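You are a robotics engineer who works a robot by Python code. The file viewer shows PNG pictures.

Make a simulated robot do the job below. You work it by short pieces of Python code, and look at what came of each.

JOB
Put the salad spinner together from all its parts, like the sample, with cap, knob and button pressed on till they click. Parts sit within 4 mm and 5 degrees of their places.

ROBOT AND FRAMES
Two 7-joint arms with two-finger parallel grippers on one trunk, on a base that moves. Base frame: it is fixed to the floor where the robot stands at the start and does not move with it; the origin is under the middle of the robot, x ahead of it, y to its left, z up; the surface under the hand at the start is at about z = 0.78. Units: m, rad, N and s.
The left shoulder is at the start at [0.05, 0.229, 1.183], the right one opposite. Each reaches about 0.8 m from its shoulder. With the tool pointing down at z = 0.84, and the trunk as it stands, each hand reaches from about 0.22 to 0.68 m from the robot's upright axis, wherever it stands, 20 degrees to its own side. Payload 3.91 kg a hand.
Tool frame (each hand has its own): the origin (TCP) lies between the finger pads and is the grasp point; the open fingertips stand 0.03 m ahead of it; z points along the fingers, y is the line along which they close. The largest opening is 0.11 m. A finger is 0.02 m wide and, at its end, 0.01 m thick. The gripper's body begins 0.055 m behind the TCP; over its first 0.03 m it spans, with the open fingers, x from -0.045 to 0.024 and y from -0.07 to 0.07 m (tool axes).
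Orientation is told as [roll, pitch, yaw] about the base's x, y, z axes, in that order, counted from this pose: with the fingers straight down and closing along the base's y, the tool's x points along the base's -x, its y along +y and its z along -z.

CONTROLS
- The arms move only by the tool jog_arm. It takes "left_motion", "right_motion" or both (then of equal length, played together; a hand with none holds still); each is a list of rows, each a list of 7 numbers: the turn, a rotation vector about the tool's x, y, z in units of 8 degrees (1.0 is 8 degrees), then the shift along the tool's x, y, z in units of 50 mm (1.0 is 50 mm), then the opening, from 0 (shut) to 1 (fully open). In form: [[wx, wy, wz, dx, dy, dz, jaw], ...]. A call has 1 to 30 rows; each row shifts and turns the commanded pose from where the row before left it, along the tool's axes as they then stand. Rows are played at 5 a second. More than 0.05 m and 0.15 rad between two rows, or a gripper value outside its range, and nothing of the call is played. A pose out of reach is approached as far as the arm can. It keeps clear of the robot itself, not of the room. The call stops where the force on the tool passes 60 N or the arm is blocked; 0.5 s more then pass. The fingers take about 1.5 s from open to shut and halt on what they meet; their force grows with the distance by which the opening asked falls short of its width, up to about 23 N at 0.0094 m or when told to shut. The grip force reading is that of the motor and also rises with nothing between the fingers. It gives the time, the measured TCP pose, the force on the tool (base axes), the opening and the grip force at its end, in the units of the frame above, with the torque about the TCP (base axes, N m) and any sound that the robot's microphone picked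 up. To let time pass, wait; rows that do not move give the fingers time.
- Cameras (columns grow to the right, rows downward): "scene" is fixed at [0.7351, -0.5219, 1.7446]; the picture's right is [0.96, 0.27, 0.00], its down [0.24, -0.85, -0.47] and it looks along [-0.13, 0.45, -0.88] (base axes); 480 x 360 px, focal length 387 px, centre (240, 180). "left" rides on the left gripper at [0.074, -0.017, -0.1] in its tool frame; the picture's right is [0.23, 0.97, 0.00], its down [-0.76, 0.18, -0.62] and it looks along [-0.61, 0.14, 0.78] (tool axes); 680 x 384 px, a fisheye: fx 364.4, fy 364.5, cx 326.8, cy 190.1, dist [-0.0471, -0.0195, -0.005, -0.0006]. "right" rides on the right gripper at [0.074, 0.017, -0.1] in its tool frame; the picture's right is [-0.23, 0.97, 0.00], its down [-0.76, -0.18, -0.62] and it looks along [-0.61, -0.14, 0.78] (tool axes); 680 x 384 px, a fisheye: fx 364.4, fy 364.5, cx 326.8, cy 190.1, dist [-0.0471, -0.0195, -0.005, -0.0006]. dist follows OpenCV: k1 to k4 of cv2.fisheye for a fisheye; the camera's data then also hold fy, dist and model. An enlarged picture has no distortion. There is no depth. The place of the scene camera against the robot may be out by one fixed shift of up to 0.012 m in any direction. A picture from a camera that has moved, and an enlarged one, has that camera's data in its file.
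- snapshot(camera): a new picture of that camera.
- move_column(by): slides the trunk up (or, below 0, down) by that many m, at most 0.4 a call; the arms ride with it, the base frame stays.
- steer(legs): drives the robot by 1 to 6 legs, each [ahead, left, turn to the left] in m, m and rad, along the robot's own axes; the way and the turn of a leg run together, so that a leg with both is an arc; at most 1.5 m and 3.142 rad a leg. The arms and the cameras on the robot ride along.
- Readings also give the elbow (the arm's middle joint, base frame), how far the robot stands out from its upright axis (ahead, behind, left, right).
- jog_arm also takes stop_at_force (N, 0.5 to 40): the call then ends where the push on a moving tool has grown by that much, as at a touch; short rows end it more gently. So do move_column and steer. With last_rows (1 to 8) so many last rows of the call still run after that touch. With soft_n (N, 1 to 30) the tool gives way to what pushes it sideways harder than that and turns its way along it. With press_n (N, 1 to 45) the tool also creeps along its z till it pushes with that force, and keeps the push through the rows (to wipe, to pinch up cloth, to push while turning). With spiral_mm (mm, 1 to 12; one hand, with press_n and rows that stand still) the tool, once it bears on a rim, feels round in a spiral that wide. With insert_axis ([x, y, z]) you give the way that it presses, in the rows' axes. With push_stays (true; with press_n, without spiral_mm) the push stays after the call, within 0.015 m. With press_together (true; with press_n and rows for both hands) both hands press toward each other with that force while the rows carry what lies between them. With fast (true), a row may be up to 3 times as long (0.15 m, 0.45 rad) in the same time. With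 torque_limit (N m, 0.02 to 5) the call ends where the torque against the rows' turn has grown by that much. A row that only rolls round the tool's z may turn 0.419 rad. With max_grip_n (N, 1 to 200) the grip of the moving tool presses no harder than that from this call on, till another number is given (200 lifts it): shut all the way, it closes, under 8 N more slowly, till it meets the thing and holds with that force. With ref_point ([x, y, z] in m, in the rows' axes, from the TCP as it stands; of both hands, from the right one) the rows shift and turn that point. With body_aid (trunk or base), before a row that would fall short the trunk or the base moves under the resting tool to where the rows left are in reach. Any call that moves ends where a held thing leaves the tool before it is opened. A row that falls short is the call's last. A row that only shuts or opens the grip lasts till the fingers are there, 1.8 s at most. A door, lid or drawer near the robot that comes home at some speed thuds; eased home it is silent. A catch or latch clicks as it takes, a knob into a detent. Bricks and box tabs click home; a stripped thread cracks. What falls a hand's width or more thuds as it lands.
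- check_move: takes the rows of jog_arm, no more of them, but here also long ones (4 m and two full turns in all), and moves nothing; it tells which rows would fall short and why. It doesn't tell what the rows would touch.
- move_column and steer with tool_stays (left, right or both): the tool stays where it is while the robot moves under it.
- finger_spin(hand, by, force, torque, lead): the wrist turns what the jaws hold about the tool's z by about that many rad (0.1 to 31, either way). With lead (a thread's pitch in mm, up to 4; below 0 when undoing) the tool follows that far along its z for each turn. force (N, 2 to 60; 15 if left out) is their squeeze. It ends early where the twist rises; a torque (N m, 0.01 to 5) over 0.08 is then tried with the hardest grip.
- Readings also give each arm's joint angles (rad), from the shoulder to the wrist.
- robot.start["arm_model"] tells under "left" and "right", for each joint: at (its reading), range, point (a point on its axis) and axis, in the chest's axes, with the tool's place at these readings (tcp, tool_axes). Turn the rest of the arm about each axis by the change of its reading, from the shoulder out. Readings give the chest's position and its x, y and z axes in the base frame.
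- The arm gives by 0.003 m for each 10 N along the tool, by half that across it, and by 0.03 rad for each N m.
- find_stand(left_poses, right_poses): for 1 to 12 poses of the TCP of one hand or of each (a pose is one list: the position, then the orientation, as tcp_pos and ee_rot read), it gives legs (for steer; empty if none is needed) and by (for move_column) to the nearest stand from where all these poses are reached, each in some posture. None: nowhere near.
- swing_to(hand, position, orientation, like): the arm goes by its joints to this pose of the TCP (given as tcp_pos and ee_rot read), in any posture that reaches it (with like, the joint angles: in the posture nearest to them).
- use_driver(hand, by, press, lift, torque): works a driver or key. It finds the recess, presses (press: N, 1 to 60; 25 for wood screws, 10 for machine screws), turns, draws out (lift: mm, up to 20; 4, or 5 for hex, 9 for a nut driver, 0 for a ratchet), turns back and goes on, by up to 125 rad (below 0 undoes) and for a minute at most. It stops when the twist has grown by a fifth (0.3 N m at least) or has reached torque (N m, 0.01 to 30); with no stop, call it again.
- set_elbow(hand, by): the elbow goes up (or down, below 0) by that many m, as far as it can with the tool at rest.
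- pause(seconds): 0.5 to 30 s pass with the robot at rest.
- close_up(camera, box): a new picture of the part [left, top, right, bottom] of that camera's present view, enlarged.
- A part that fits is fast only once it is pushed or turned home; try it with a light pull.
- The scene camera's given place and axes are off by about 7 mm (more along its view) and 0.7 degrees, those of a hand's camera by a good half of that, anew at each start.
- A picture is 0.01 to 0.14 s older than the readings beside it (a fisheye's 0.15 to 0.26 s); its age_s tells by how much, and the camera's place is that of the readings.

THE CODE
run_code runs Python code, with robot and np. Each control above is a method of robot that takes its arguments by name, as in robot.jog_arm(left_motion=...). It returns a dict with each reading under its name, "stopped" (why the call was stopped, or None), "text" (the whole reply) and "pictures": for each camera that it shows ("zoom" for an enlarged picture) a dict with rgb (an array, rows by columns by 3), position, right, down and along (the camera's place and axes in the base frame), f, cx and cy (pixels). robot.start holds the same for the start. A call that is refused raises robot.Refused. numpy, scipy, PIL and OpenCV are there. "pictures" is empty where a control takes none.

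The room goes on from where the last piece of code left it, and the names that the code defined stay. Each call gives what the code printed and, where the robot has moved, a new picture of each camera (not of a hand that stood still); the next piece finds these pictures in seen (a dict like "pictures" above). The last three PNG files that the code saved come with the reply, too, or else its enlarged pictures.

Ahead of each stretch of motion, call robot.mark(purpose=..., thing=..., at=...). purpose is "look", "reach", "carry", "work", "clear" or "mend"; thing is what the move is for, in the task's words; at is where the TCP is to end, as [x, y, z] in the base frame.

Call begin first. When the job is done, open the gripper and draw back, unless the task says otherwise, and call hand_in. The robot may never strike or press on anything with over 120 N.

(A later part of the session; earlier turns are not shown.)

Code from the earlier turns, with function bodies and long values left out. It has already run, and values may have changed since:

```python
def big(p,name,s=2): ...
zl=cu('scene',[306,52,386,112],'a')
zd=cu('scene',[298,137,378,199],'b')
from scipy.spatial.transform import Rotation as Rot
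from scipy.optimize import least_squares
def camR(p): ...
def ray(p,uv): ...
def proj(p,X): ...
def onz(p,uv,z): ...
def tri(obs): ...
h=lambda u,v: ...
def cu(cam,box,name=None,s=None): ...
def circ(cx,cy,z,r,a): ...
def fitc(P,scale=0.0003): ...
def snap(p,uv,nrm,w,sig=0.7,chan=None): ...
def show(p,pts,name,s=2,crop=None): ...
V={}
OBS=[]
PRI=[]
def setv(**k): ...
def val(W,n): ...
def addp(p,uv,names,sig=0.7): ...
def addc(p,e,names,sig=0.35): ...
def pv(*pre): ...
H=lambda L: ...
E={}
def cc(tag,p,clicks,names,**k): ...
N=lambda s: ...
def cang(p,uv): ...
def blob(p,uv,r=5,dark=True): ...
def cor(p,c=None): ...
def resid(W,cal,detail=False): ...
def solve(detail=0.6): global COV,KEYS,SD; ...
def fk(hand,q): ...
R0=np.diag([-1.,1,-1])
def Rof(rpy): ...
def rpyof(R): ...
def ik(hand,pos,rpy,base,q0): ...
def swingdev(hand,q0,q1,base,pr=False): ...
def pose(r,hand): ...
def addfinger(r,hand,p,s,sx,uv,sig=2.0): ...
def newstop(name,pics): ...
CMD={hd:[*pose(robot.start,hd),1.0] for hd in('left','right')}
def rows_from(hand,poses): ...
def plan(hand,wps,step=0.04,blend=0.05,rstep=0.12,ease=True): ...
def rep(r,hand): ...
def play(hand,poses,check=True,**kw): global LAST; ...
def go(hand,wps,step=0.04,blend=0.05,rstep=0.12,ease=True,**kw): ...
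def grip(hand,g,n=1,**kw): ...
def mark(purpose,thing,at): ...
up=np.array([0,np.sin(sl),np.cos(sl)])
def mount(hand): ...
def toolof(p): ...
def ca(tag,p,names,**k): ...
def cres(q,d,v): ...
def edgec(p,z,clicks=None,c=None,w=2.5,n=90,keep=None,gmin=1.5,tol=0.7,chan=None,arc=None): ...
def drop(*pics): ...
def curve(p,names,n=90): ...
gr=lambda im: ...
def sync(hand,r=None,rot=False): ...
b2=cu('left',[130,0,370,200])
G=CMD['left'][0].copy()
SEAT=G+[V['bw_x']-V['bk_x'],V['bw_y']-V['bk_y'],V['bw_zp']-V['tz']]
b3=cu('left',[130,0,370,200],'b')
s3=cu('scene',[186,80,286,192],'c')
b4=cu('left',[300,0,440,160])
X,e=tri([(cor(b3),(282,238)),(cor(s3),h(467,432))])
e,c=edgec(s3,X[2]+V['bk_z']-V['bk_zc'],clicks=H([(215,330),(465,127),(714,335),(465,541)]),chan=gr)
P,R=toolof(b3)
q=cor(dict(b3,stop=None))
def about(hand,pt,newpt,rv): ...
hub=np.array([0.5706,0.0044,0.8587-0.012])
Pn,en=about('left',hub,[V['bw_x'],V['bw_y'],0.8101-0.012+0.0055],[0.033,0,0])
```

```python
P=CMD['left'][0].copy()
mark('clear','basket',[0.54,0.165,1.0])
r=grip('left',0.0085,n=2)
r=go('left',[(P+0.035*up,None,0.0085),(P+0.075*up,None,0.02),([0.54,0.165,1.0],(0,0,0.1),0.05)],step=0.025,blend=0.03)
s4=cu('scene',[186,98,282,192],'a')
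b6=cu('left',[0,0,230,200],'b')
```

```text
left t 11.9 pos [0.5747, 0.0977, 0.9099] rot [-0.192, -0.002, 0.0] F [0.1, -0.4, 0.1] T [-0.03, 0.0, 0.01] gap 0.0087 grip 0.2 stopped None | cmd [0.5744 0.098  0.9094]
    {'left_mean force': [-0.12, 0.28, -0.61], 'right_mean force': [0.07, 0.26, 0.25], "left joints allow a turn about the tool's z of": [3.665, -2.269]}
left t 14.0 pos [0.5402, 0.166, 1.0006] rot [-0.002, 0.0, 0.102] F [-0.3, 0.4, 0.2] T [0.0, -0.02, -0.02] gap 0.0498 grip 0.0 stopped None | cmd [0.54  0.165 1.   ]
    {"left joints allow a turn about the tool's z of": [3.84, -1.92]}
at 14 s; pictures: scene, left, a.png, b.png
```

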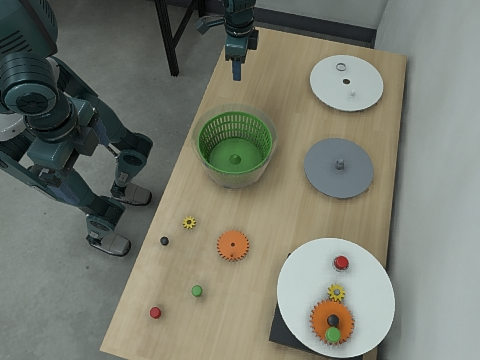

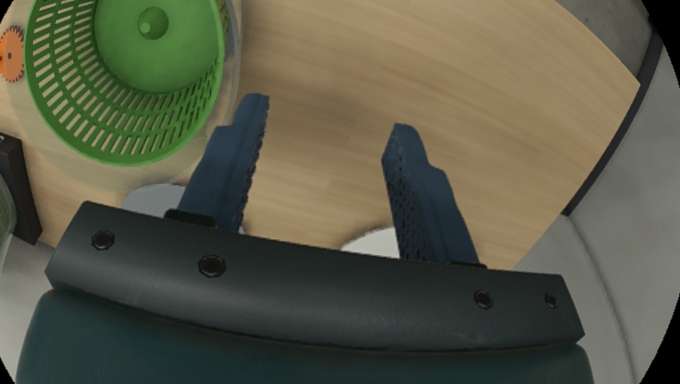

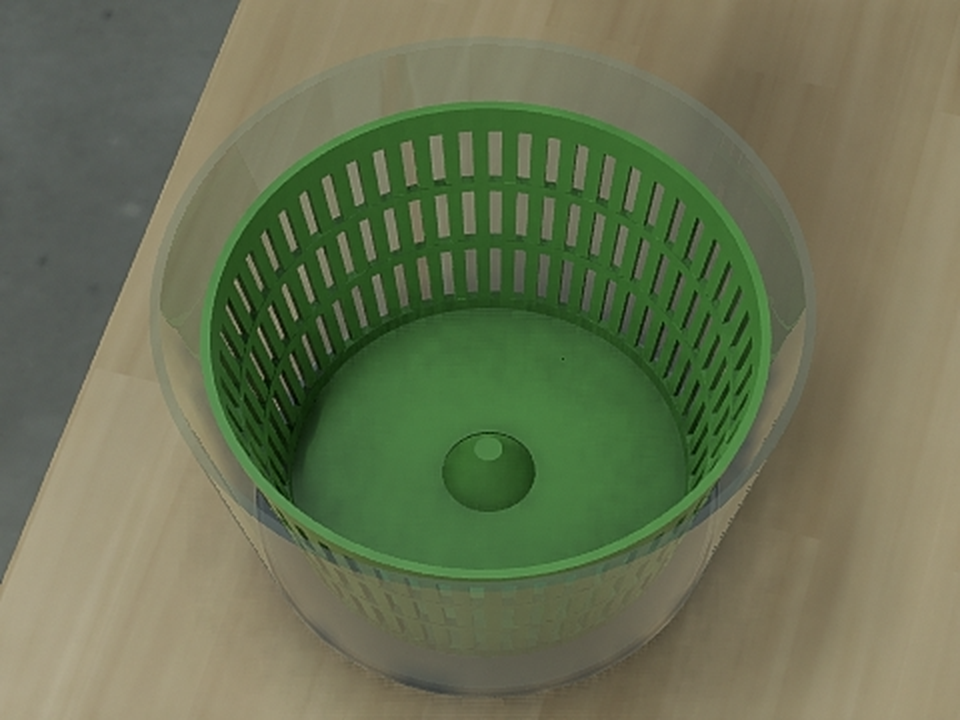

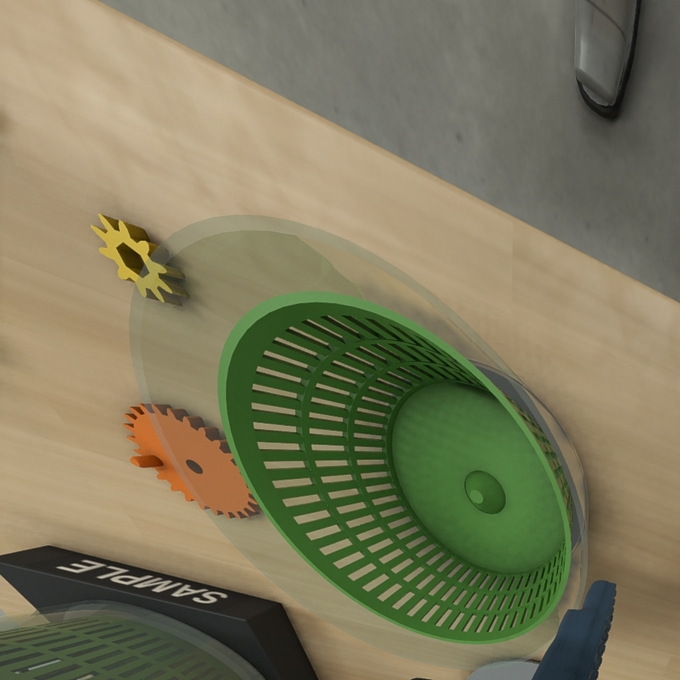

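```python
newstop('L3',[b6])
ca('bwro3',b6,('bw_x','bw_y','bw_zr','bw_ro'),w=3,gmin=0.8)
addp(b6,(194.5,466.5),N('g'))
setv(b2_x=.572,b2_y=.005,b2_z=.8865)
ca('b2s',s4,('b2_x','b2_y','b2_z','bk_r'),w=3,chan=gr)
ca('b2l',b6,('b2_x','b2_y','b2_z','bk_r'),w=4,chan=gr)
solve(1.7); pv('bw','b2')
print(tri([(cor(b6),(476,497)),(cor(s4),h(488,448))]),V['bw_zp']+V['bk_zc']-V['tz'],V['bw_zp']+V['bk_z']-V['tz'])
print(edgec(s4,V['bw_zr'],c=(V['bw_x'],V['bw_y'],V['bw_ro']),w=1.5,gmin=1)[1])
```

```text
bwro3 25 [0.5709 0.0057 0.1091]
b2s 90 [0.5725 0.0058 0.0958]
b2l 89 [0.5718 0.0089 0.0953]
p left L3 ['g_x', 'g_y', 'g_z'] 2 rms px 2.63
scene [-3.8  2.2  4.9 -2.3 13.8 21.6 -1.2] +- [0.9 0.9 0.8 1.1 1.1 3.2 3. ]
left [-3.1 -2.  -1.5 -1.  -0.1  1.  -0.3] +- [0.8 0.8 0.8 0.1 0.4 0.9 0.5]
right [ 3.3  0.9  2.   1.8  1.4 -2.9 -0. ] +- [1.4 1.3 0.9 0.2 0.5 0.9 0.5]
chi2 362.3453501681053 it 2
{'bw_x': (0.5717, 0.5), 'bw_y': (0.0052, 0.3), 'bw_zr': (0.9043, 0.9), 'bw_ro': (0.11, 0.1), 'bw_ri': (0.1065, 0.1), 'bw_zp': (0.7904, 1.0), 'bw_rp': (0.022, 0.0), 'bw_zf': (0.7802, 1.0), 'bw_rf': (0.0692, 0.1), 'bw_zt': (0.8047, 1.1), 'bw_rb': (0.0846, 0.3), 'b2_x': (0.5723, 0.5), 'b2_y': (0.007, 0.3), 'b2_z': (0.8853, 0.9)}
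(array([0.5723, 0.0069, 0.8085]), array([0.3489, 0.3489])) 0.8098427375888445 0.8864701011956863
[0.5717 0.0056 0.1101]
at 14 s; pictures: none, as the robot has not moved
```

```python
OBS[:]=[o for o in OBS if not(o[1] is b6 and 'bw_ro' in o[3])]
solve(5)
ca('bwro3',b6,('bw_x','bw_y','bw_zr','bw_ro'),w=5,gmin=1.0,chan=lambda im:im[...,0]-0.7*im[...,1])
solve(1.7); pv('bw','b2')
show(b6,[E['bwro3']],'a',1)
mark('reach','drive disc',[V['dc_x'],V['dc_y'],0.823])
r=robot.steer(legs=[[0.22,0.054,-0.26]]); LAST=r; print(r['text'])
```

```text
scene [-2.4  2.5  4.2 -2.8 14.5 16.6  2.9] +- [0.9 0.9 0.8 1.1 1.1 3.3 3. ]
left [-3.6 -1.8 -1.9 -1.   0.1 -0.3  0.1] +- [0.8 0.8 0.8 0.1 0.4 0.9 0.5]
right [ 2.6  1.2  2.1  1.7  1.6 -4.1  0. ] +- [1.4 1.3 0.9 0.2 0.5 0.9 0.5]
chi2 230.30125681855515 it 1
bwro3 68 [0.5711 0.0063 0.1099]
scene [-2.3  2.5  4.2 -2.7 14.5 16.1  3.3] +- [0.9 0.9 0.8 1.1 1.1 3.2 3. ]
left [-3.8 -1.7 -2.  -1.   0.1 -0.4  0.2] +- [0.8 0.8 0.8 0.1 0.4 0.9 0.5]
right [ 2.5  1.3  2.1  1.7  1.6 -4.2  0. ] +- [1.4 1.3 0.9 0.2 0.5 0.9 0.5]
chi2 236.9744839471668 it 1
{'bw_x': (0.5714, 0.5), 'bw_y': (0.0058, 0.3), 'bw_zr': (0.9049, 0.9), 'bw_ro': (0.1102, 0.1), 'bw_ri': (0.1067, 0.1), 'bw_zp': (0.7911, 1.0), 'bw_rp': (0.022, 0.0), 'bw_zf': (0.7809, 1.0), 'bw_rf': (0.0693, 0.1), 'bw_zt': (0.8053, 1.1), 'bw_rb': (0.0847, 0.3), 'b2_x': (0.5722, 0.5), 'b2_y': (0.0059, 0.3), 'b2_z': (0.8881, 0.9)}
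t: 16.0
left_tcp_pos: [0.7898, 0.043, 0.999]
left_ee_rot: [-0.003, 0.002, -0.163]
left_wrist_force: [-0.2, -0.3, 0.5]
left_torque: [-0.01, 0.06, 0.0]
left_finger_gap: 0.0498
left_grip_force: 0.0
left_joint angles: [1.539, 0.55, -1.497, 1.388, 1.538, -1.621, 0.935]
left_elbow: [0.6347, 0.3003, 1.175]
right_tcp_pos: [0.5328, -0.3469, 1.1615]
right_ee_rot: [-0.001, -0.001, -0.263]
right_wrist_force: [0.3, -0.3, -0.4]
right_torque: [0.01, 0.01, 0.05]
right_finger_gap: 0.1102
right_grip_force: 0.1
right_joint angles: [-0.363, 2.335, 0.574, 1.911, -0.876, 1.419, -2.496]
right_elbow: [0.2501, -0.4451, 1.3853]
trunk travel left (down, up): [-0.403, 0.1]
robot x, y, heading: [0.2245, 0.0213, -0.266]
stands out: [0.589, 0.295, 0.439, 0.52]
chest position: [0.2254, 0.0234, 1.1822]
chest axes: [[0.9655, -0.2603, -0.0005], [0.2603, 0.9655, -0.0001], [0.0005, -0.0001, 1.0]]
at 16 s; pictures: scene, right, left, a.png
```

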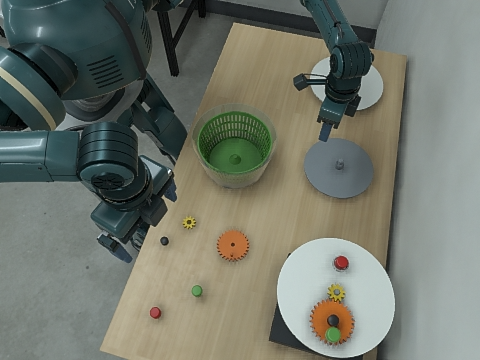

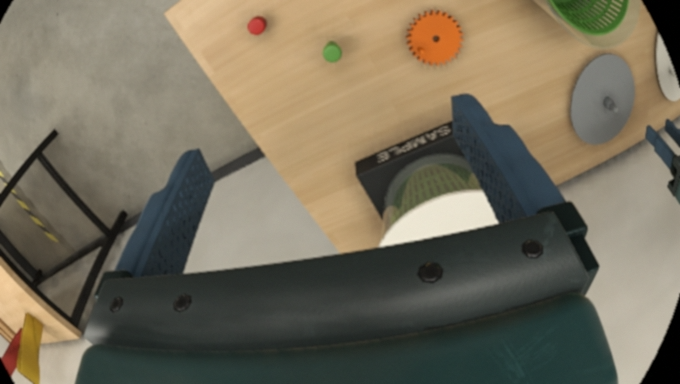

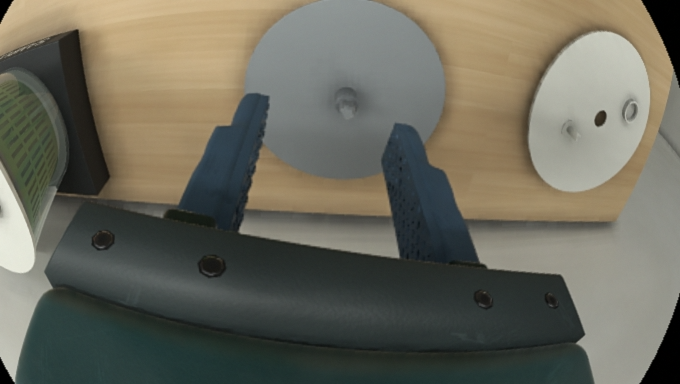

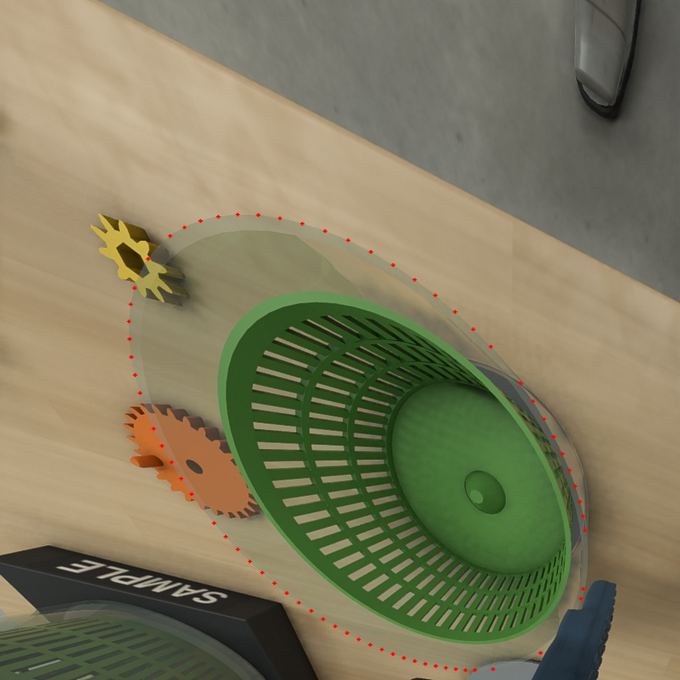

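```python
for hd in CMD: sync(hd,rot=True)
CMD['left'][1]=Rof([0,0,-0.163]); CMD['right'][1]=Rof([0,0,-0.263])
d2=cu('left',[240,0,452,185])
d3=cu('left',[290,46,404,160],'a')
l2=cu('left',[520,25,660,198],'b')
sm=cu('right',[350,120,510,250],'c')
d4=cu('right',[560,45,645,150]); g4=cu('right',[378,0,492,114]); k4=cu('right',[238,0,352,114])
```

```text
at 16 s; pictures: a.png, b.png, c.png
```

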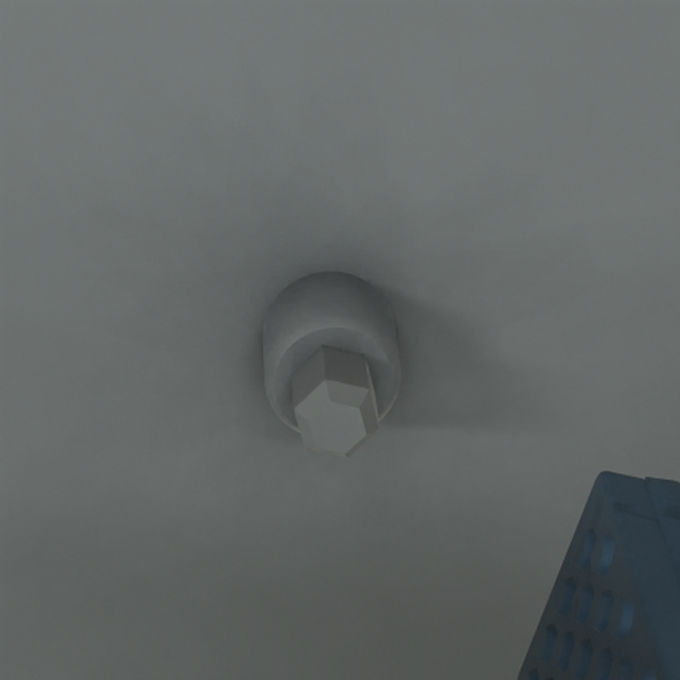

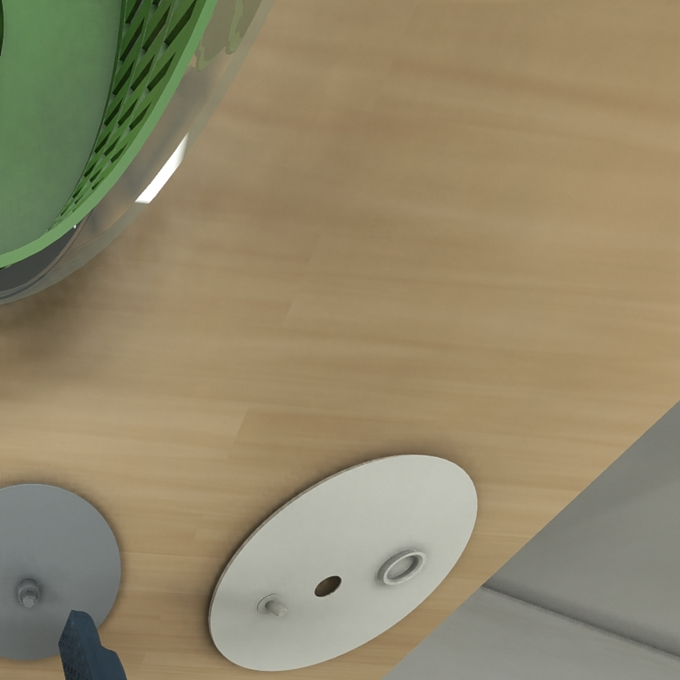

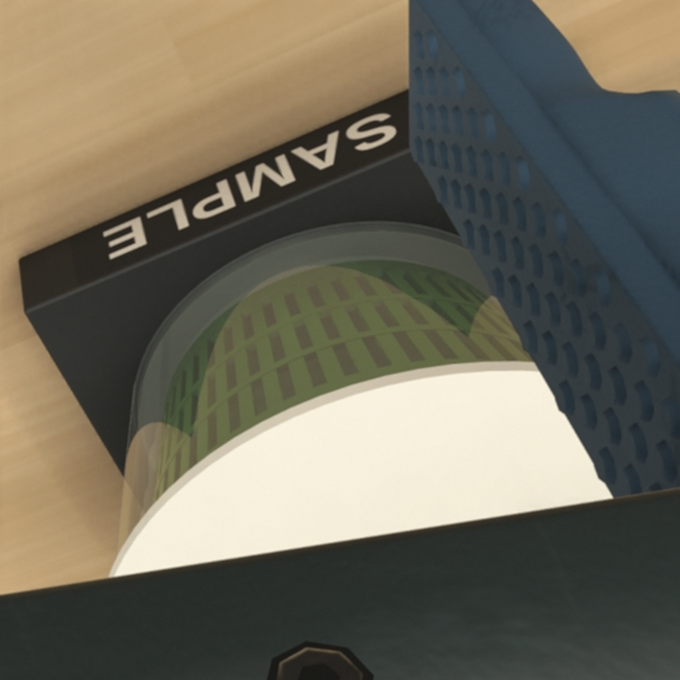

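```python
l3=cu('left',[555,85,645,150],'a')
big(g4,'b',1); big(d4,'c',1)
for tag,p,n,w in [('d2',d2,('dc_x','dc_y','dc_z','dc_r'),8),('d4',d4,('dc_x','dc_y','dc_z','dc_r'),8),('l2',l2,('ld_x','ld_y','ld_z','ld_r'),5),('l3',l3,('ld_x','ld_y','ld_z','ld_rh'),10)]:
    v=[V[k] for k in n]; e,c=edgec(p,v[2],c=(v[0],v[1],v[3]),w=w); print(tag,len(e),c,np.array(v))
print(proj(cor(g4),[V[k] for k in N('g')]),proj(cor(g4),[V[k] for k in N('gp')]),proj(cor(l3),[V[k] for k in N('lp')]))
```

```text
d2 67 [0.8532 0.064  0.0953] [0.8537 0.0632 0.7906 0.0955]
d4 45 [0.8576 0.0607 0.0963] [0.8537 0.0632 0.7906 0.0955]
l2 83 [0.8293 0.3753 0.1133] [0.8306 0.3751 0.7923 0.1137]
l3 85 [0.8294 0.3751 0.0118] [0.8306 0.3751 0.7923 0.0117]
[[315.8151 275.8942]] [[238.0467 353.412 ]] [[116.1089 465.0312]]
at 16 s; pictures: a.png, b.png, c.png
```

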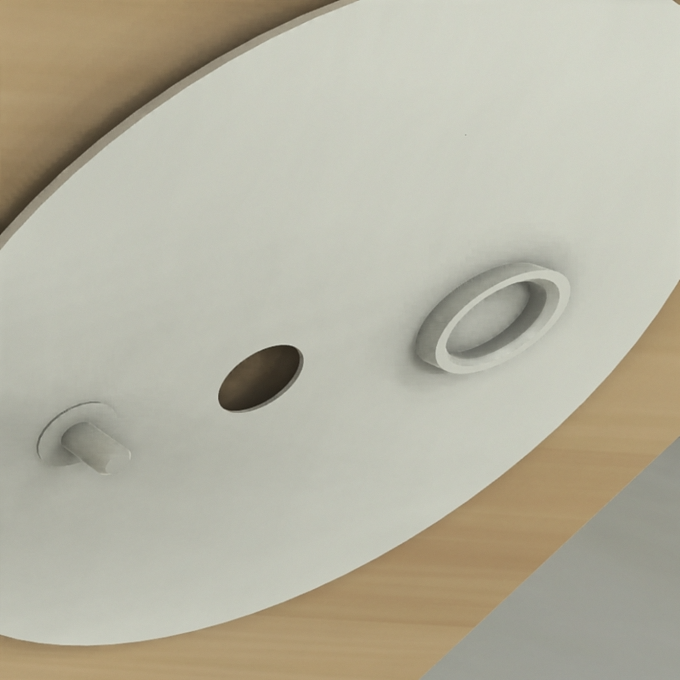

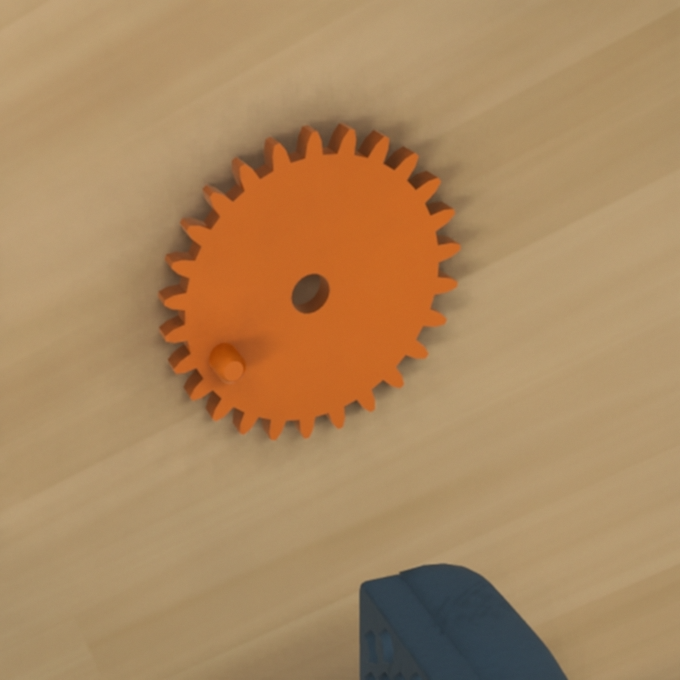

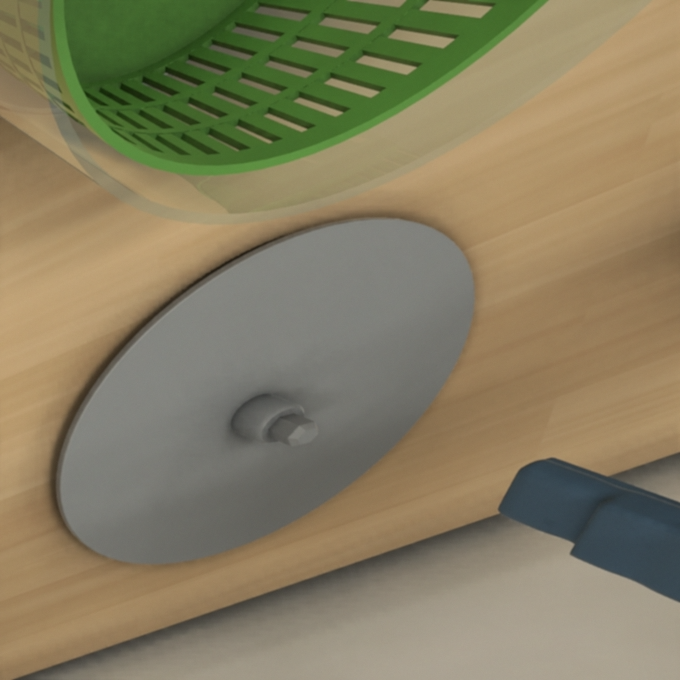

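```python
PRI[:]=[lambda W:(W['tz']-0.78)/0.002,lambda W:(W['ft']-0.03)/0.0007,lambda W:W['fo']/0.0004]
STOPS=[]
def newstop(name,pics):
    if name not in STOPS:
        STOPS.append(name)
        for i in range(6):
            V.setdefault(f'n{name}_{i}',0.0); PRI.append(lambda W,i=i:W[f'n{name}_{i}']/(0.002 if i<3 else 0.0005))
    for p in pics: p['stop']=name
for s in ['L0','R0','L1','L2','L3']: newstop(s,[])
newstop('L4',[d2,d3,l2,l3]); newstop('R1',[d4,g4,k4])
ca('d2',d2,('dc_x','dc_y','dc_z','dc_r'),w=4,arc=(-95,95))
ca('l2',l2,('ld_x','ld_y','ld_z','ld_r'),w=3,arc=(-30,150))
ca('l3',l3,('ld_x','ld_y','ld_z','ld_rh'),w=4,keep=lambda u,v:v<378-0.7*(u-261))
ca('l2b',l2,('b2_x','b2_y','b2_z','bk_r'),w=4,chan=gr,n=240)
cc('d4',d4,[(60,490),(150,564),(330,500),(440,390),(476,295)],('dc_x','dc_y','dc_z','dc_r'),arc=(-40,130))
cc('d4b',d4,[(75,112),(130,160),(210,174),(400,112),(540,10)],('b2_x','b2_y','b2_z','bk_r'),w=4,chan=gr,n=180)
addp(g4,(310.5,293.5),N('g')); addp(g4,(233,371),N('gp')); addp(l3,(119,461),N('lp'),1.5)
setv(hx_z=0.82,rg_x=0.805,rg_y=0.43,rg_z=0.80,rg_r=0.017)
addp(d3,(338,429),('dc_x','dc_y','hx_z'),1); addp(d4,(303,432.5),('dc_x','dc_y','hx_z'),1.5); addp(zd,h(518.5,270),('dc_x','dc_y','hx_z'),1)
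cc('rg_s',zl,H([(364,165),(422,121),(490,170),(432,214)]),('rg_x','rg_y','rg_z','rg_r'),w=1.5)
cc('rg_l',l3,[(436,355),(455,373),(570,286),(548,269),(490,290),(520,350)],('rg_x','rg_y','rg_z','rg_r'),w=2)
solve(1.3); pv('bw','b2','dc','hx','ld','lp','rg','tz','g','pi','cap','kn','bt'); print({s:np.round([V[f'n{s}_{i}']*1000 for i in range(6)],1).tolist() for s in STOPS})
q=cor(d3)
def onaxis(q,uv,x,y,r,near=True):
    d=ray(q,uv)[0]; o=q['position']-[x,y,0]; a=d[:2]@d[:2]; b=2*o[:2]@d[:2]; c=o[:2]@o[:2]-r*r
    D=max(b*b-4*a*c,0); t=(-b+(-1 if near else 1)*np.sqrt(D))/(2*a); return q['position']+t*d
print('shaft base r',np.linalg.norm(onz(q,(330,271),V['dc_z'])[:2]-[V['dc_x'],V['dc_y']]))
print('hex top r',[np.linalg.norm(onz(q,uv,V['hx_z'])[:2]-[V['dc_x'],V['dc_y']]).round(4) for uv in[(331,402),(358,408),(366,435),(346,453),(309,420)]])
print('hex edge z',onaxis(q,(323,346),V['dc_x'],V['dc_y'],0.0069),onaxis(q,(326,379),V['dc_x'],V['dc_y'],0.0069))
```

```text
d2 61 [0.853  0.064  0.0954]
l2 90 [0.8291 0.3749 0.1135]
l3 44 [0.8295 0.3751 0.0119]
l2b 36 [0.5715 0.006  0.0968]
d4 90 [0.858  0.0599 0.0956]
d4b 62 [0.5765 0.003  0.0955]
rg_s 90 [0.8052 0.4286 0.0165]
rg_l 88 [0.8039 0.4281 0.0164]
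p right R0 ['bw_x', 'bw_y', 'bw_zt'] 2 rms px 1.37
p left None [] 2 rms px 1.96
p right None [] 2 rms px 1.70
p right None [] 2 rms px 1.51
p right R1 ['dc_x', 'dc_y', 'hx_z'] 2 rms px 4.12
scene [-2.1  0.7  2.2 -0.3 14.9 13.3  4.5] +- [0.8 0.7 0.7 0.9 1.  3.1 2.9]
left [-4.6 -0.2 -2.4 -1.2  0.2 -1.   0.2] +- [1.  1.  0.8 0.2 0.4 0.8 0.4]
right [ 2.7  2.8  1.9  1.5  1.8 -4.9 -0. ] +- [1.5 1.4 0.9 0.3 0.4 0.9 0.5]
chi2 290.54285108395436 it 2
{'bw_x': (0.5719, 0.5), 'bw_y': (0.0057, 0.2), 'bw_zr': (0.9052, 0.9), 'bw_ro': (0.1103, 0.1), 'bw_ri': (0.1068, 0.1), 'bw_zp': (0.7913, 0.9), 'bw_rp': (0.022, 0.0), 'bw_zf': (0.7811, 0.9), 'bw_rf': (0.0694, 0.1), 'bw_zt': (0.8055, 1.0), 'g_x': (0.6347, 0.5), 'g_y': (-0.2311, 0.3), 'g_z': (0.7905, 0.9), 'gp_x': (0.6395, 0.6), 'gp_y': (-0.2587, 0.4), 'gp_z': (0.8042, 0.9), 'pi_x': (0.5091, 0.5), 'pi_y': (-0.2039, 0.4), 'pi_z': (0.7904, 1.0), 'cap_x': (0.4657, 0.5), 'cap_y': (-0.2675, 0.4), 'cap_z': (0.7928, 1.0), 'kn_x': (0.5874, 0.7), 'kn_y': (-0.3664, 0.5), 'kn_z': (0.8153, 1.2), 'bt_x': (0.5085, 0.7), 'bt_y': (-0.4364, 0.6), 'bt_z': (0.8003, 1.2), 'ld_x': (0.8303, 0.7), 'ld_y': (0.3755, 0.6), 'ld_z': (0.7929, 1.0), 'ld_r': (0.1138, 0.2), 'ld_rh': (0.0118, 0.0), 'lp_x': (0.853, 1.0), 'lp_y': (0.3271, 1.6), 'lp_z': (0.8131, 1.8), 'tz': (0.78, 1.0), 'bw_rb': (0.0848, 0.3), 'dc_x': (0.8543, 0.6), 'dc_y': (0.0638, 0.3), 'dc_z': (0.7908, 0.9), 'dc_r': (0.0956, 0.1), 'b2_x': (0.5728, 0.5), 'b2_y': (0.0058, 0.2), 'b2_z': (0.8884, 0.9), 'hx_z': (0.8248, 1.0), 'rg_x': (0.8048, 0.7), 'rg_y': (0.4294, 0.9), 'rg_z': (0.8001, 1.1), 'rg_r': (0.0165, 0.0)}
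{'L0': [-0.3, 2.2, -1.0, -0.8, -0.3, 0.7], 'R0': [-0.2, 0.3, -2.8, -0.0, -0.3, 1.1], 'L1': [-0.1, -2.1, -1.5, 1.6, 1.7, -1.7], 'L2': [1.2, 1.6, 0.5, 0.2, -0.2, 0.5], 'L3': [-1.1, -4.0, -2.8, -1.3, 0.1, -0.4], 'L4': [-2.6, 0.4, 1.3, -0.8, -0.1, 0.2], 'R1': [3.0, 1.4, -2.3, 0.2, -1.1, -1.0]}
shaft base r 0.010944501572689978
hex top r [np.float64(0.0044), np.float64(0.0045), np.float64(0.0046), np.float64(0.0046), np.float64(0.0046)]
hex edge z [0.8478 0.0615 0.81  ] [0.8478 0.0615 0.8218]
at 16 s; pictures: none, as the robot has not moved
```

```python
G=np.array([0.8538,0.0639,0.8245])
mark('reach','drive disc',G)
r=go('left',[(G+[0,0,0.075],None,0.042),(G,None,0.038)],step=0.035)
r=grip('left',0)
d5=cu('left',[275,60,395,200],'a')
```

```text
left t 18.1 pos [0.8532, 0.0616, 0.8235] rot [-0.001, 0.004, -0.163] F [0.5, -0.1, -0.6] T [0.0, -0.02, 0.02] gap 0.0367 grip 0.1 stopped None | cmd [0.8538 0.0639 0.8245]
    {"left joints allow a turn about the tool's z of": [3.491, -2.443]}
left t 18.9 pos [0.8536, 0.0614, 0.8255] rot [0.001, 0.005, -0.162] F [-0.6, 0.4, 0.5] T [0.01, -0.02, 0.01] gap 0.0211 grip 23.4 stopped None | cmd [0.8538 0.0639 0.8245]
    {'left_mean force': [-0.13, 0.15, 0.18], 'right_mean force': [0.0, 0.16, -0.15], "left joints allow a turn about the tool's z of": [3.491, -2.443]}
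at 19 s; pictures: scene, left, a.png
```

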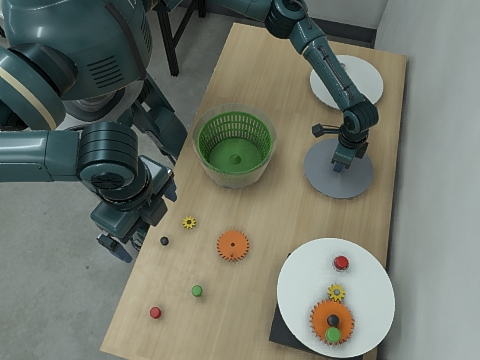

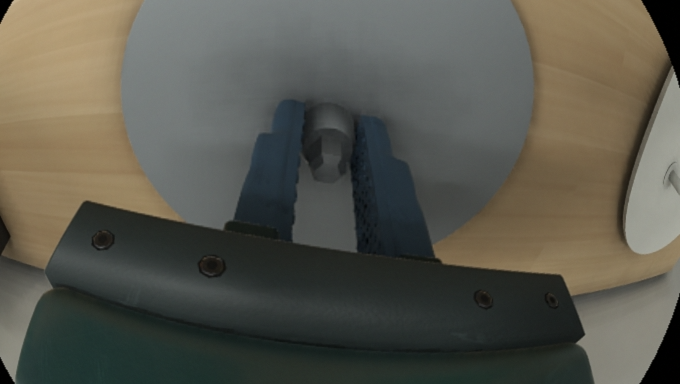

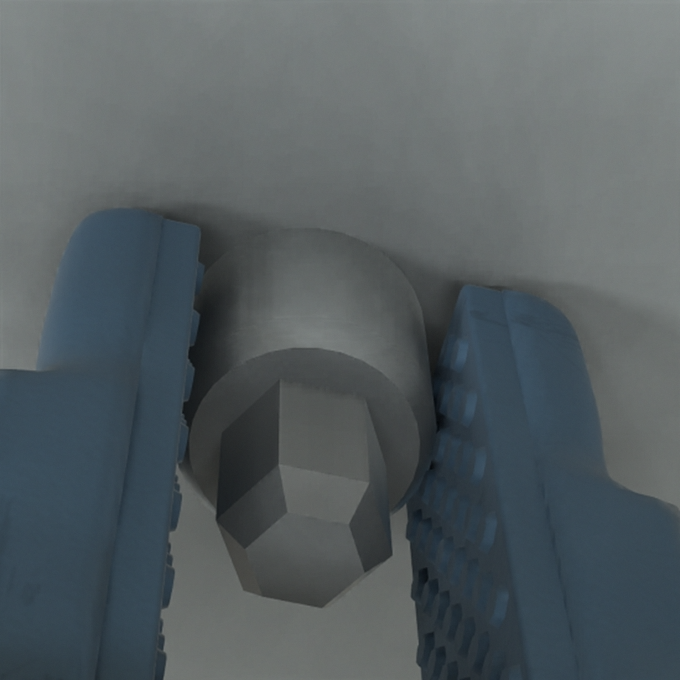

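```python
def intool(p):
    """camera of picture p expressed in an upright tool frame: x ahead, y left, z up, origin TCP"""
    P,R=toolof(p); q=cor(dict(p,stop=None)); U=R@R0
    q['position']=(q['position']-P)@U
    for k in('right','down','along'): q[k]=q[k]@U
    return q
q=intool(d5); print(q['position'],onz(q,(303,560),0.0))
S0=np.array([V['b2_x'],V['b2_y'],0.8245+V['b2_z']+0.003-V['dc_z']]); print(S0)
mark('carry','drive disc',S0)
r=go('left',[(G+[0,0,0.17],None,None),(S0+[0,0,0.075],None,None),(S0+[0,0.001,0.017],None,None)],blend=0.06)
s5=cu('scene',[186,98,282,192],'a')
d6=cu('left',[70,0,590,260],'b')
```

```text
[-0.0711 -0.017   0.1009] [ 0.0011 -0.0001  0.    ]
[0.5728 0.0058 0.9251]
left t 22.2 pos [0.5739, 0.0047, 0.9422] rot [0.001, 0.005, -0.162] F [0.0, 0.0, -1.4] T [-0.01, 0.02, -0.05] gap 0.0213 grip 22.7 stopped None | cmd [0.5728 0.0068 0.9421]
    {"left joints allow a turn about the tool's z of": [4.538, -1.396]}
at 22 s; pictures: scene, left, a.png, b.png
```

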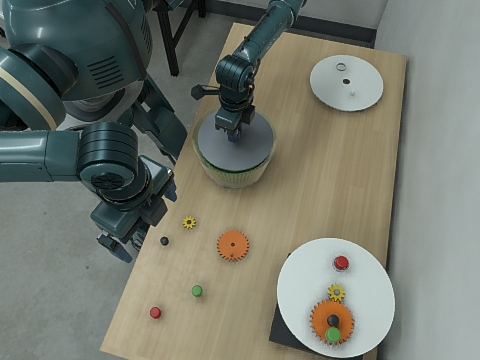

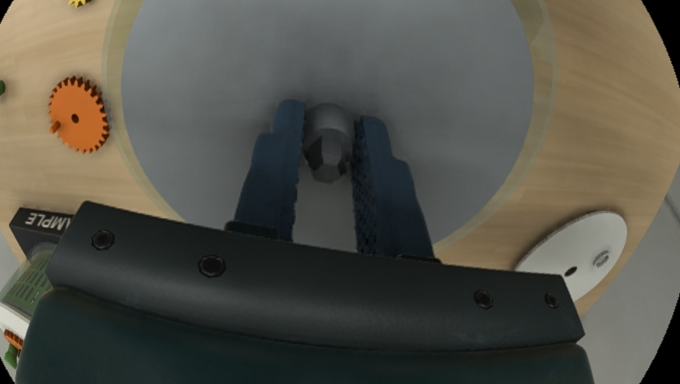

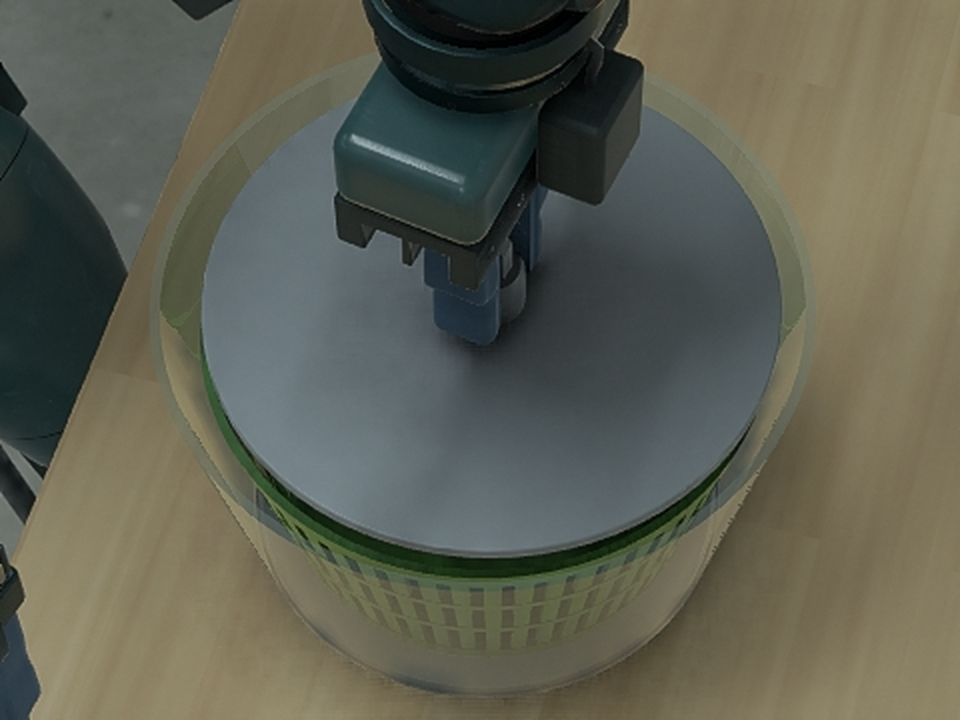

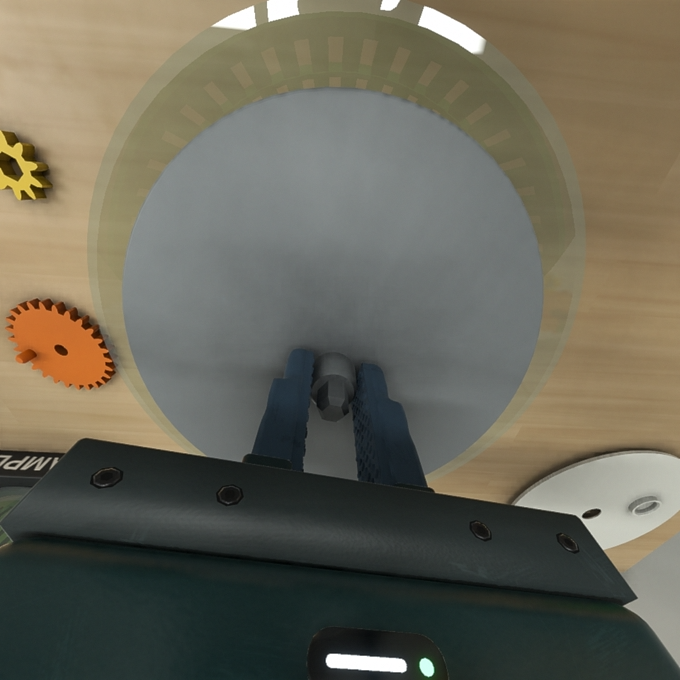

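```python
newstop('L5',[d6])
tint=lambda im:im[...,0]-0.7*im[...,1]
ca('bw5',d6,('bw_x','bw_y','bw_zr','bw_ro'),w=6,chan=tint,keep=lambda u,v:(v<430+0.1*u)&(v>50))
addp(d6,(61.5,350),N('g')); addp(d6,(591.5,513.5),N('ld'),1)
solve(2.5)
setv(d2_x=.574,d2_y=.006,d2_z=.908)
cc('d2l',d6,[(122,290),(330,87),(543,290),(190,452),(440,470)],('d2_x','d2_y','d2_z','dc_r'),w=3,keep=lambda u,v:(v<430+0.1*u))
cc('d2s',s5,H([(202,300),(490,551),(781,310),(335,110),(660,116)]),('d2_x','d2_y','d2_z','dc_r'),w=2,keep=lambda u,v:(v<180)&((u<165)|(u>325)),n=180)
solve(2.5); pv('d2','b2','bw_x','bw_y','dc_r'); print({s:np.round([V[f'n{s}_{i}']*1000 for i in range(6)],1).tolist() for s in STOPS[-1:]})
```

```text
bw5 46 [0.5695 0.0061 0.1092]
p right R1 ['dc_x', 'dc_y', 'hx_z'] 2 rms px 4.14
scene [-2.1  0.7  2.3 -0.5 14.9 13.5  4.4] +- [0.8 0.7 0.7 0.9 1.  3.1 2.9]
left [-5.1  0.1 -2.3 -1.3  0.2 -1.1  0.2] +- [1.  0.9 0.8 0.2 0.4 0.8 0.4]
right [ 2.5  2.7  1.9  1.5  1.9 -5.  -0.1] +- [1.5 1.4 0.9 0.3 0.4 0.9 0.5]
chi2 309.0102428534152 it 2
d2l 53 [0.5759 0.0048 0.0963]
d2s 69 [0.5751 0.005  0.0958]
p right R1 ['dc_x', 'dc_y', 'hx_z'] 2 rms px 4.14
scene [-2.3  0.6  2.4 -0.3 14.7 13.5  4.2] +- [0.8 0.7 0.7 0.9 1.  3.  2.9]
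left [-5.1  0.2 -2.3 -1.3  0.2 -1.1  0.2] +- [1.  0.9 0.8 0.2 0.4 0.8 0.4]
right [ 2.5  2.7  1.9  1.5  1.9 -5.  -0.1] +- [1.5 1.4 0.9 0.3 0.4 0.9 0.5]
chi2 317.20232462701665 it 1
{'bw_x': (0.5717, 0.5), 'bw_y': (0.0058, 0.2), 'dc_r': (0.0956, 0.1), 'b2_x': (0.5726, 0.5), 'b2_y': (0.0059, 0.2), 'b2_z': (0.8883, 0.9), 'd2_x': (0.5752, 0.5), 'd2_y': (0.0047, 0.2), 'd2_z': (0.909, 0.9)}
{'L5': [-3.4, 1.4, 0.7, -0.8, 1.1, -0.2]}
at 22 s; pictures: none, as the robot has not moved
```

```python
P=CMD['left'][0]+[-0.0029,0.0012,0]
mark('carry','drive disc',P+[0,0,-0.018])
r=go('left',[(P+[0,0,-0.004],None,None),(P+[0,0,-0.020],None,None)],step=0.0025,blend=0.003,stop_at_force=3)
s6=cu('scene',[186,98,282,192],'a')
d7=cu('left',[70,0,590,260])
def fitcirc(obs,c,r,free_r=False):
    f=lambda x:np.concatenate([cres(q,e,(c[0]+x[0]*1e-3,c[1]+x[1]*1e-3,c[2]+x[2]*1e-3,r+(x[3]*1e-3 if free_r else 0))) for q,e in obs]+[[x[3]*1e-3]])
    s=least_squares(f,np.zeros(4),loss='soft_l1',f_scale=0.4); return np.r_[c,r]+s.x*1e-3,np.sqrt((s.fun**2).mean())
e,c=edgec(s6,0.8913,c=(V['b2_x'],V['b2_y'],V['dc_r']),w=3,keep=lambda u,v:(v<190)&((u<165)|(u>325)),n=180); print(c,len(e))
print(toolof(d7)[0],toolof(d6)[0])
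```

```text
left t 24.8 pos [0.57, 0.0058, 0.9266] rot [0.001, 0.005, -0.162] F [-0.2, 0.2, 0.2] T [0.0, 0.03, -0.03] gap 0.0213 grip 22.9 stopped stopped in row 11 (left hand): the force on the tool changed by as much as was asked; the commanded pose now lies on the row's line, as far along as the tool got | cmd [0.57   0.0058 0.9266]
    {"left joints allow a turn about the tool's z of": [4.712, -1.396], 'stopped in row 11 (left hand)': "the force on the tool changed by as much as was asked; the commanded pose now lies on the row's line, as far along as the tool got"}
[0.5714 0.0058 0.096 ] 59
[0.57   0.0065 0.9266] [0.5732 0.0056 0.9418]
at 25 s; pictures: scene, left, a.png
```

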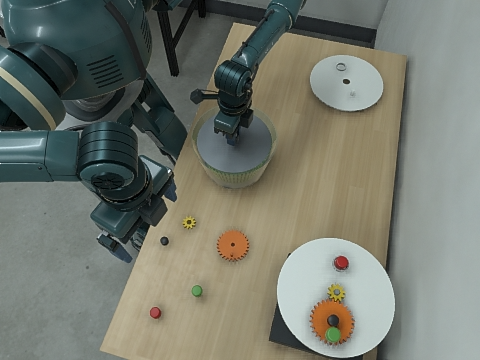

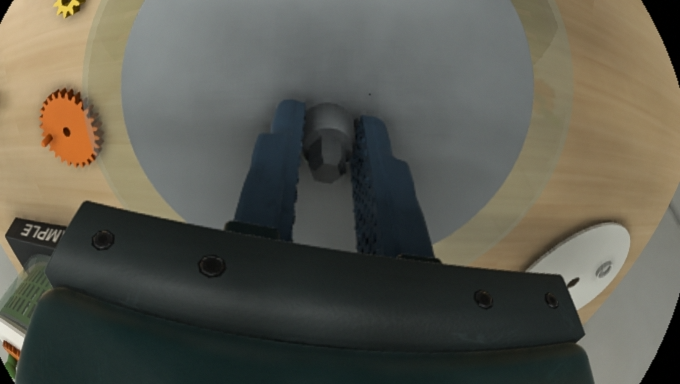

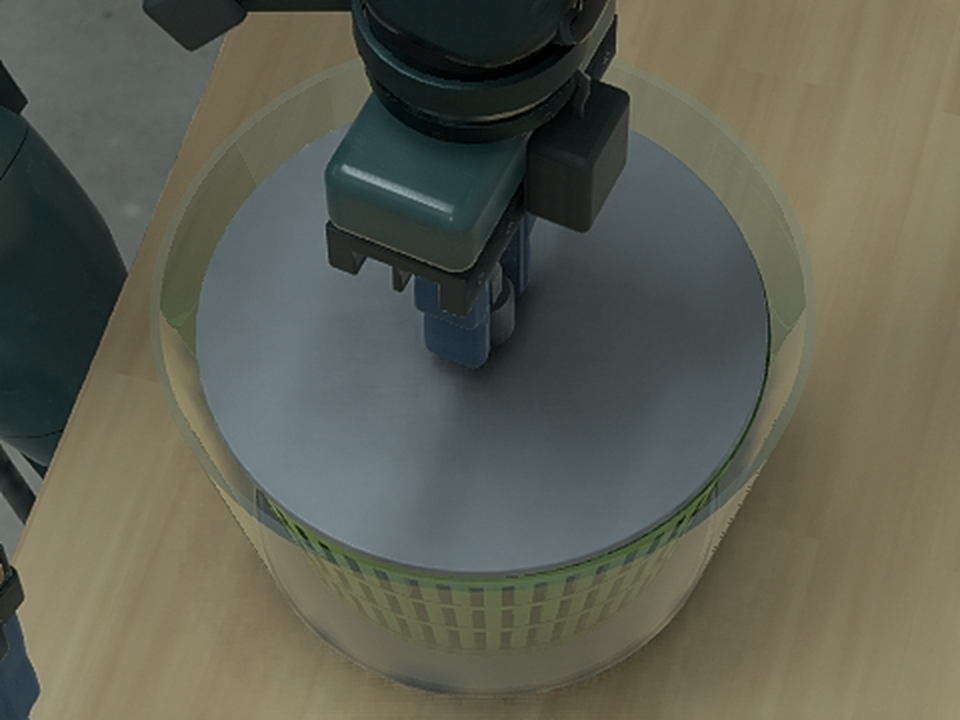

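```python
def rep(r,hand):
    print(hand,'t',r['t'],'pos',r[hand+'_tcp_pos'],'rot',r[hand+'_ee_rot'],'F',r.get(hand+'_mean force',r[hand+'_wrist_force']),'T',r[hand+'_torque'],'gap',r[hand+'_finger_gap'],'grip',r[hand+'_grip_force'],'| cmd',CMD[hand][0])
    for l in r['text'].split('\n'):
        k=l.split(':')[0]
        if k not in robot.start and 'joints allow' not in k and 'mean force' not in k: print('   >',l)
CMD['left'][1]=Rof([0,0.003,-0.163])
P=CMD['left'][0].copy()
mark('clear','drive disc',P+[0,0,0.07])
r=grip('left',0.034)
GL=np.array([V['ld_x']+0.054*np.sin(0.442),V['ld_y']-0.054*np.cos(0.442),V['ld_z']+0.001+0.002+0.03]); print(GL)
mark('reach','lid',GL)
r=go('left',[(P+[0,0,0.085],None,None),([GL[0]-0.01,GL[1]-0.01,0.97],(0,0,0.442),None),(GL+[0,0,0.04],None,None)],blend=0.05)
s7=cu('scene',[186,98,282,192],'a')
s8=cu('scene',[204,118,264,163],'c')
l4=cu('left',[270,10,400,140],'b')
l5=cu('left',[150,0,590,250])
```

```text
left t 25.4 pos [0.57, 0.0058, 0.9265] rot [0.001, 0.005, -0.162] F [0.02, -0.32, -0.18] T [0.0, -0.03, 0.03] gap 0.0344 grip 0.1 | cmd [0.57   0.0058 0.9266]
[0.8532 0.3268 0.8257]
left t 29.4 pos [0.8564, 0.3258, 0.8665] rot [-0.003, -0.002, 0.445] F [0.7, -0.3, 0.2] T [0.01, 0.0, -0.01] gap 0.0344 grip 0.1 | cmd [0.8532 0.3268 0.8657]
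at 29 s; pictures: scene, left, a.png, c.png, b.png
```

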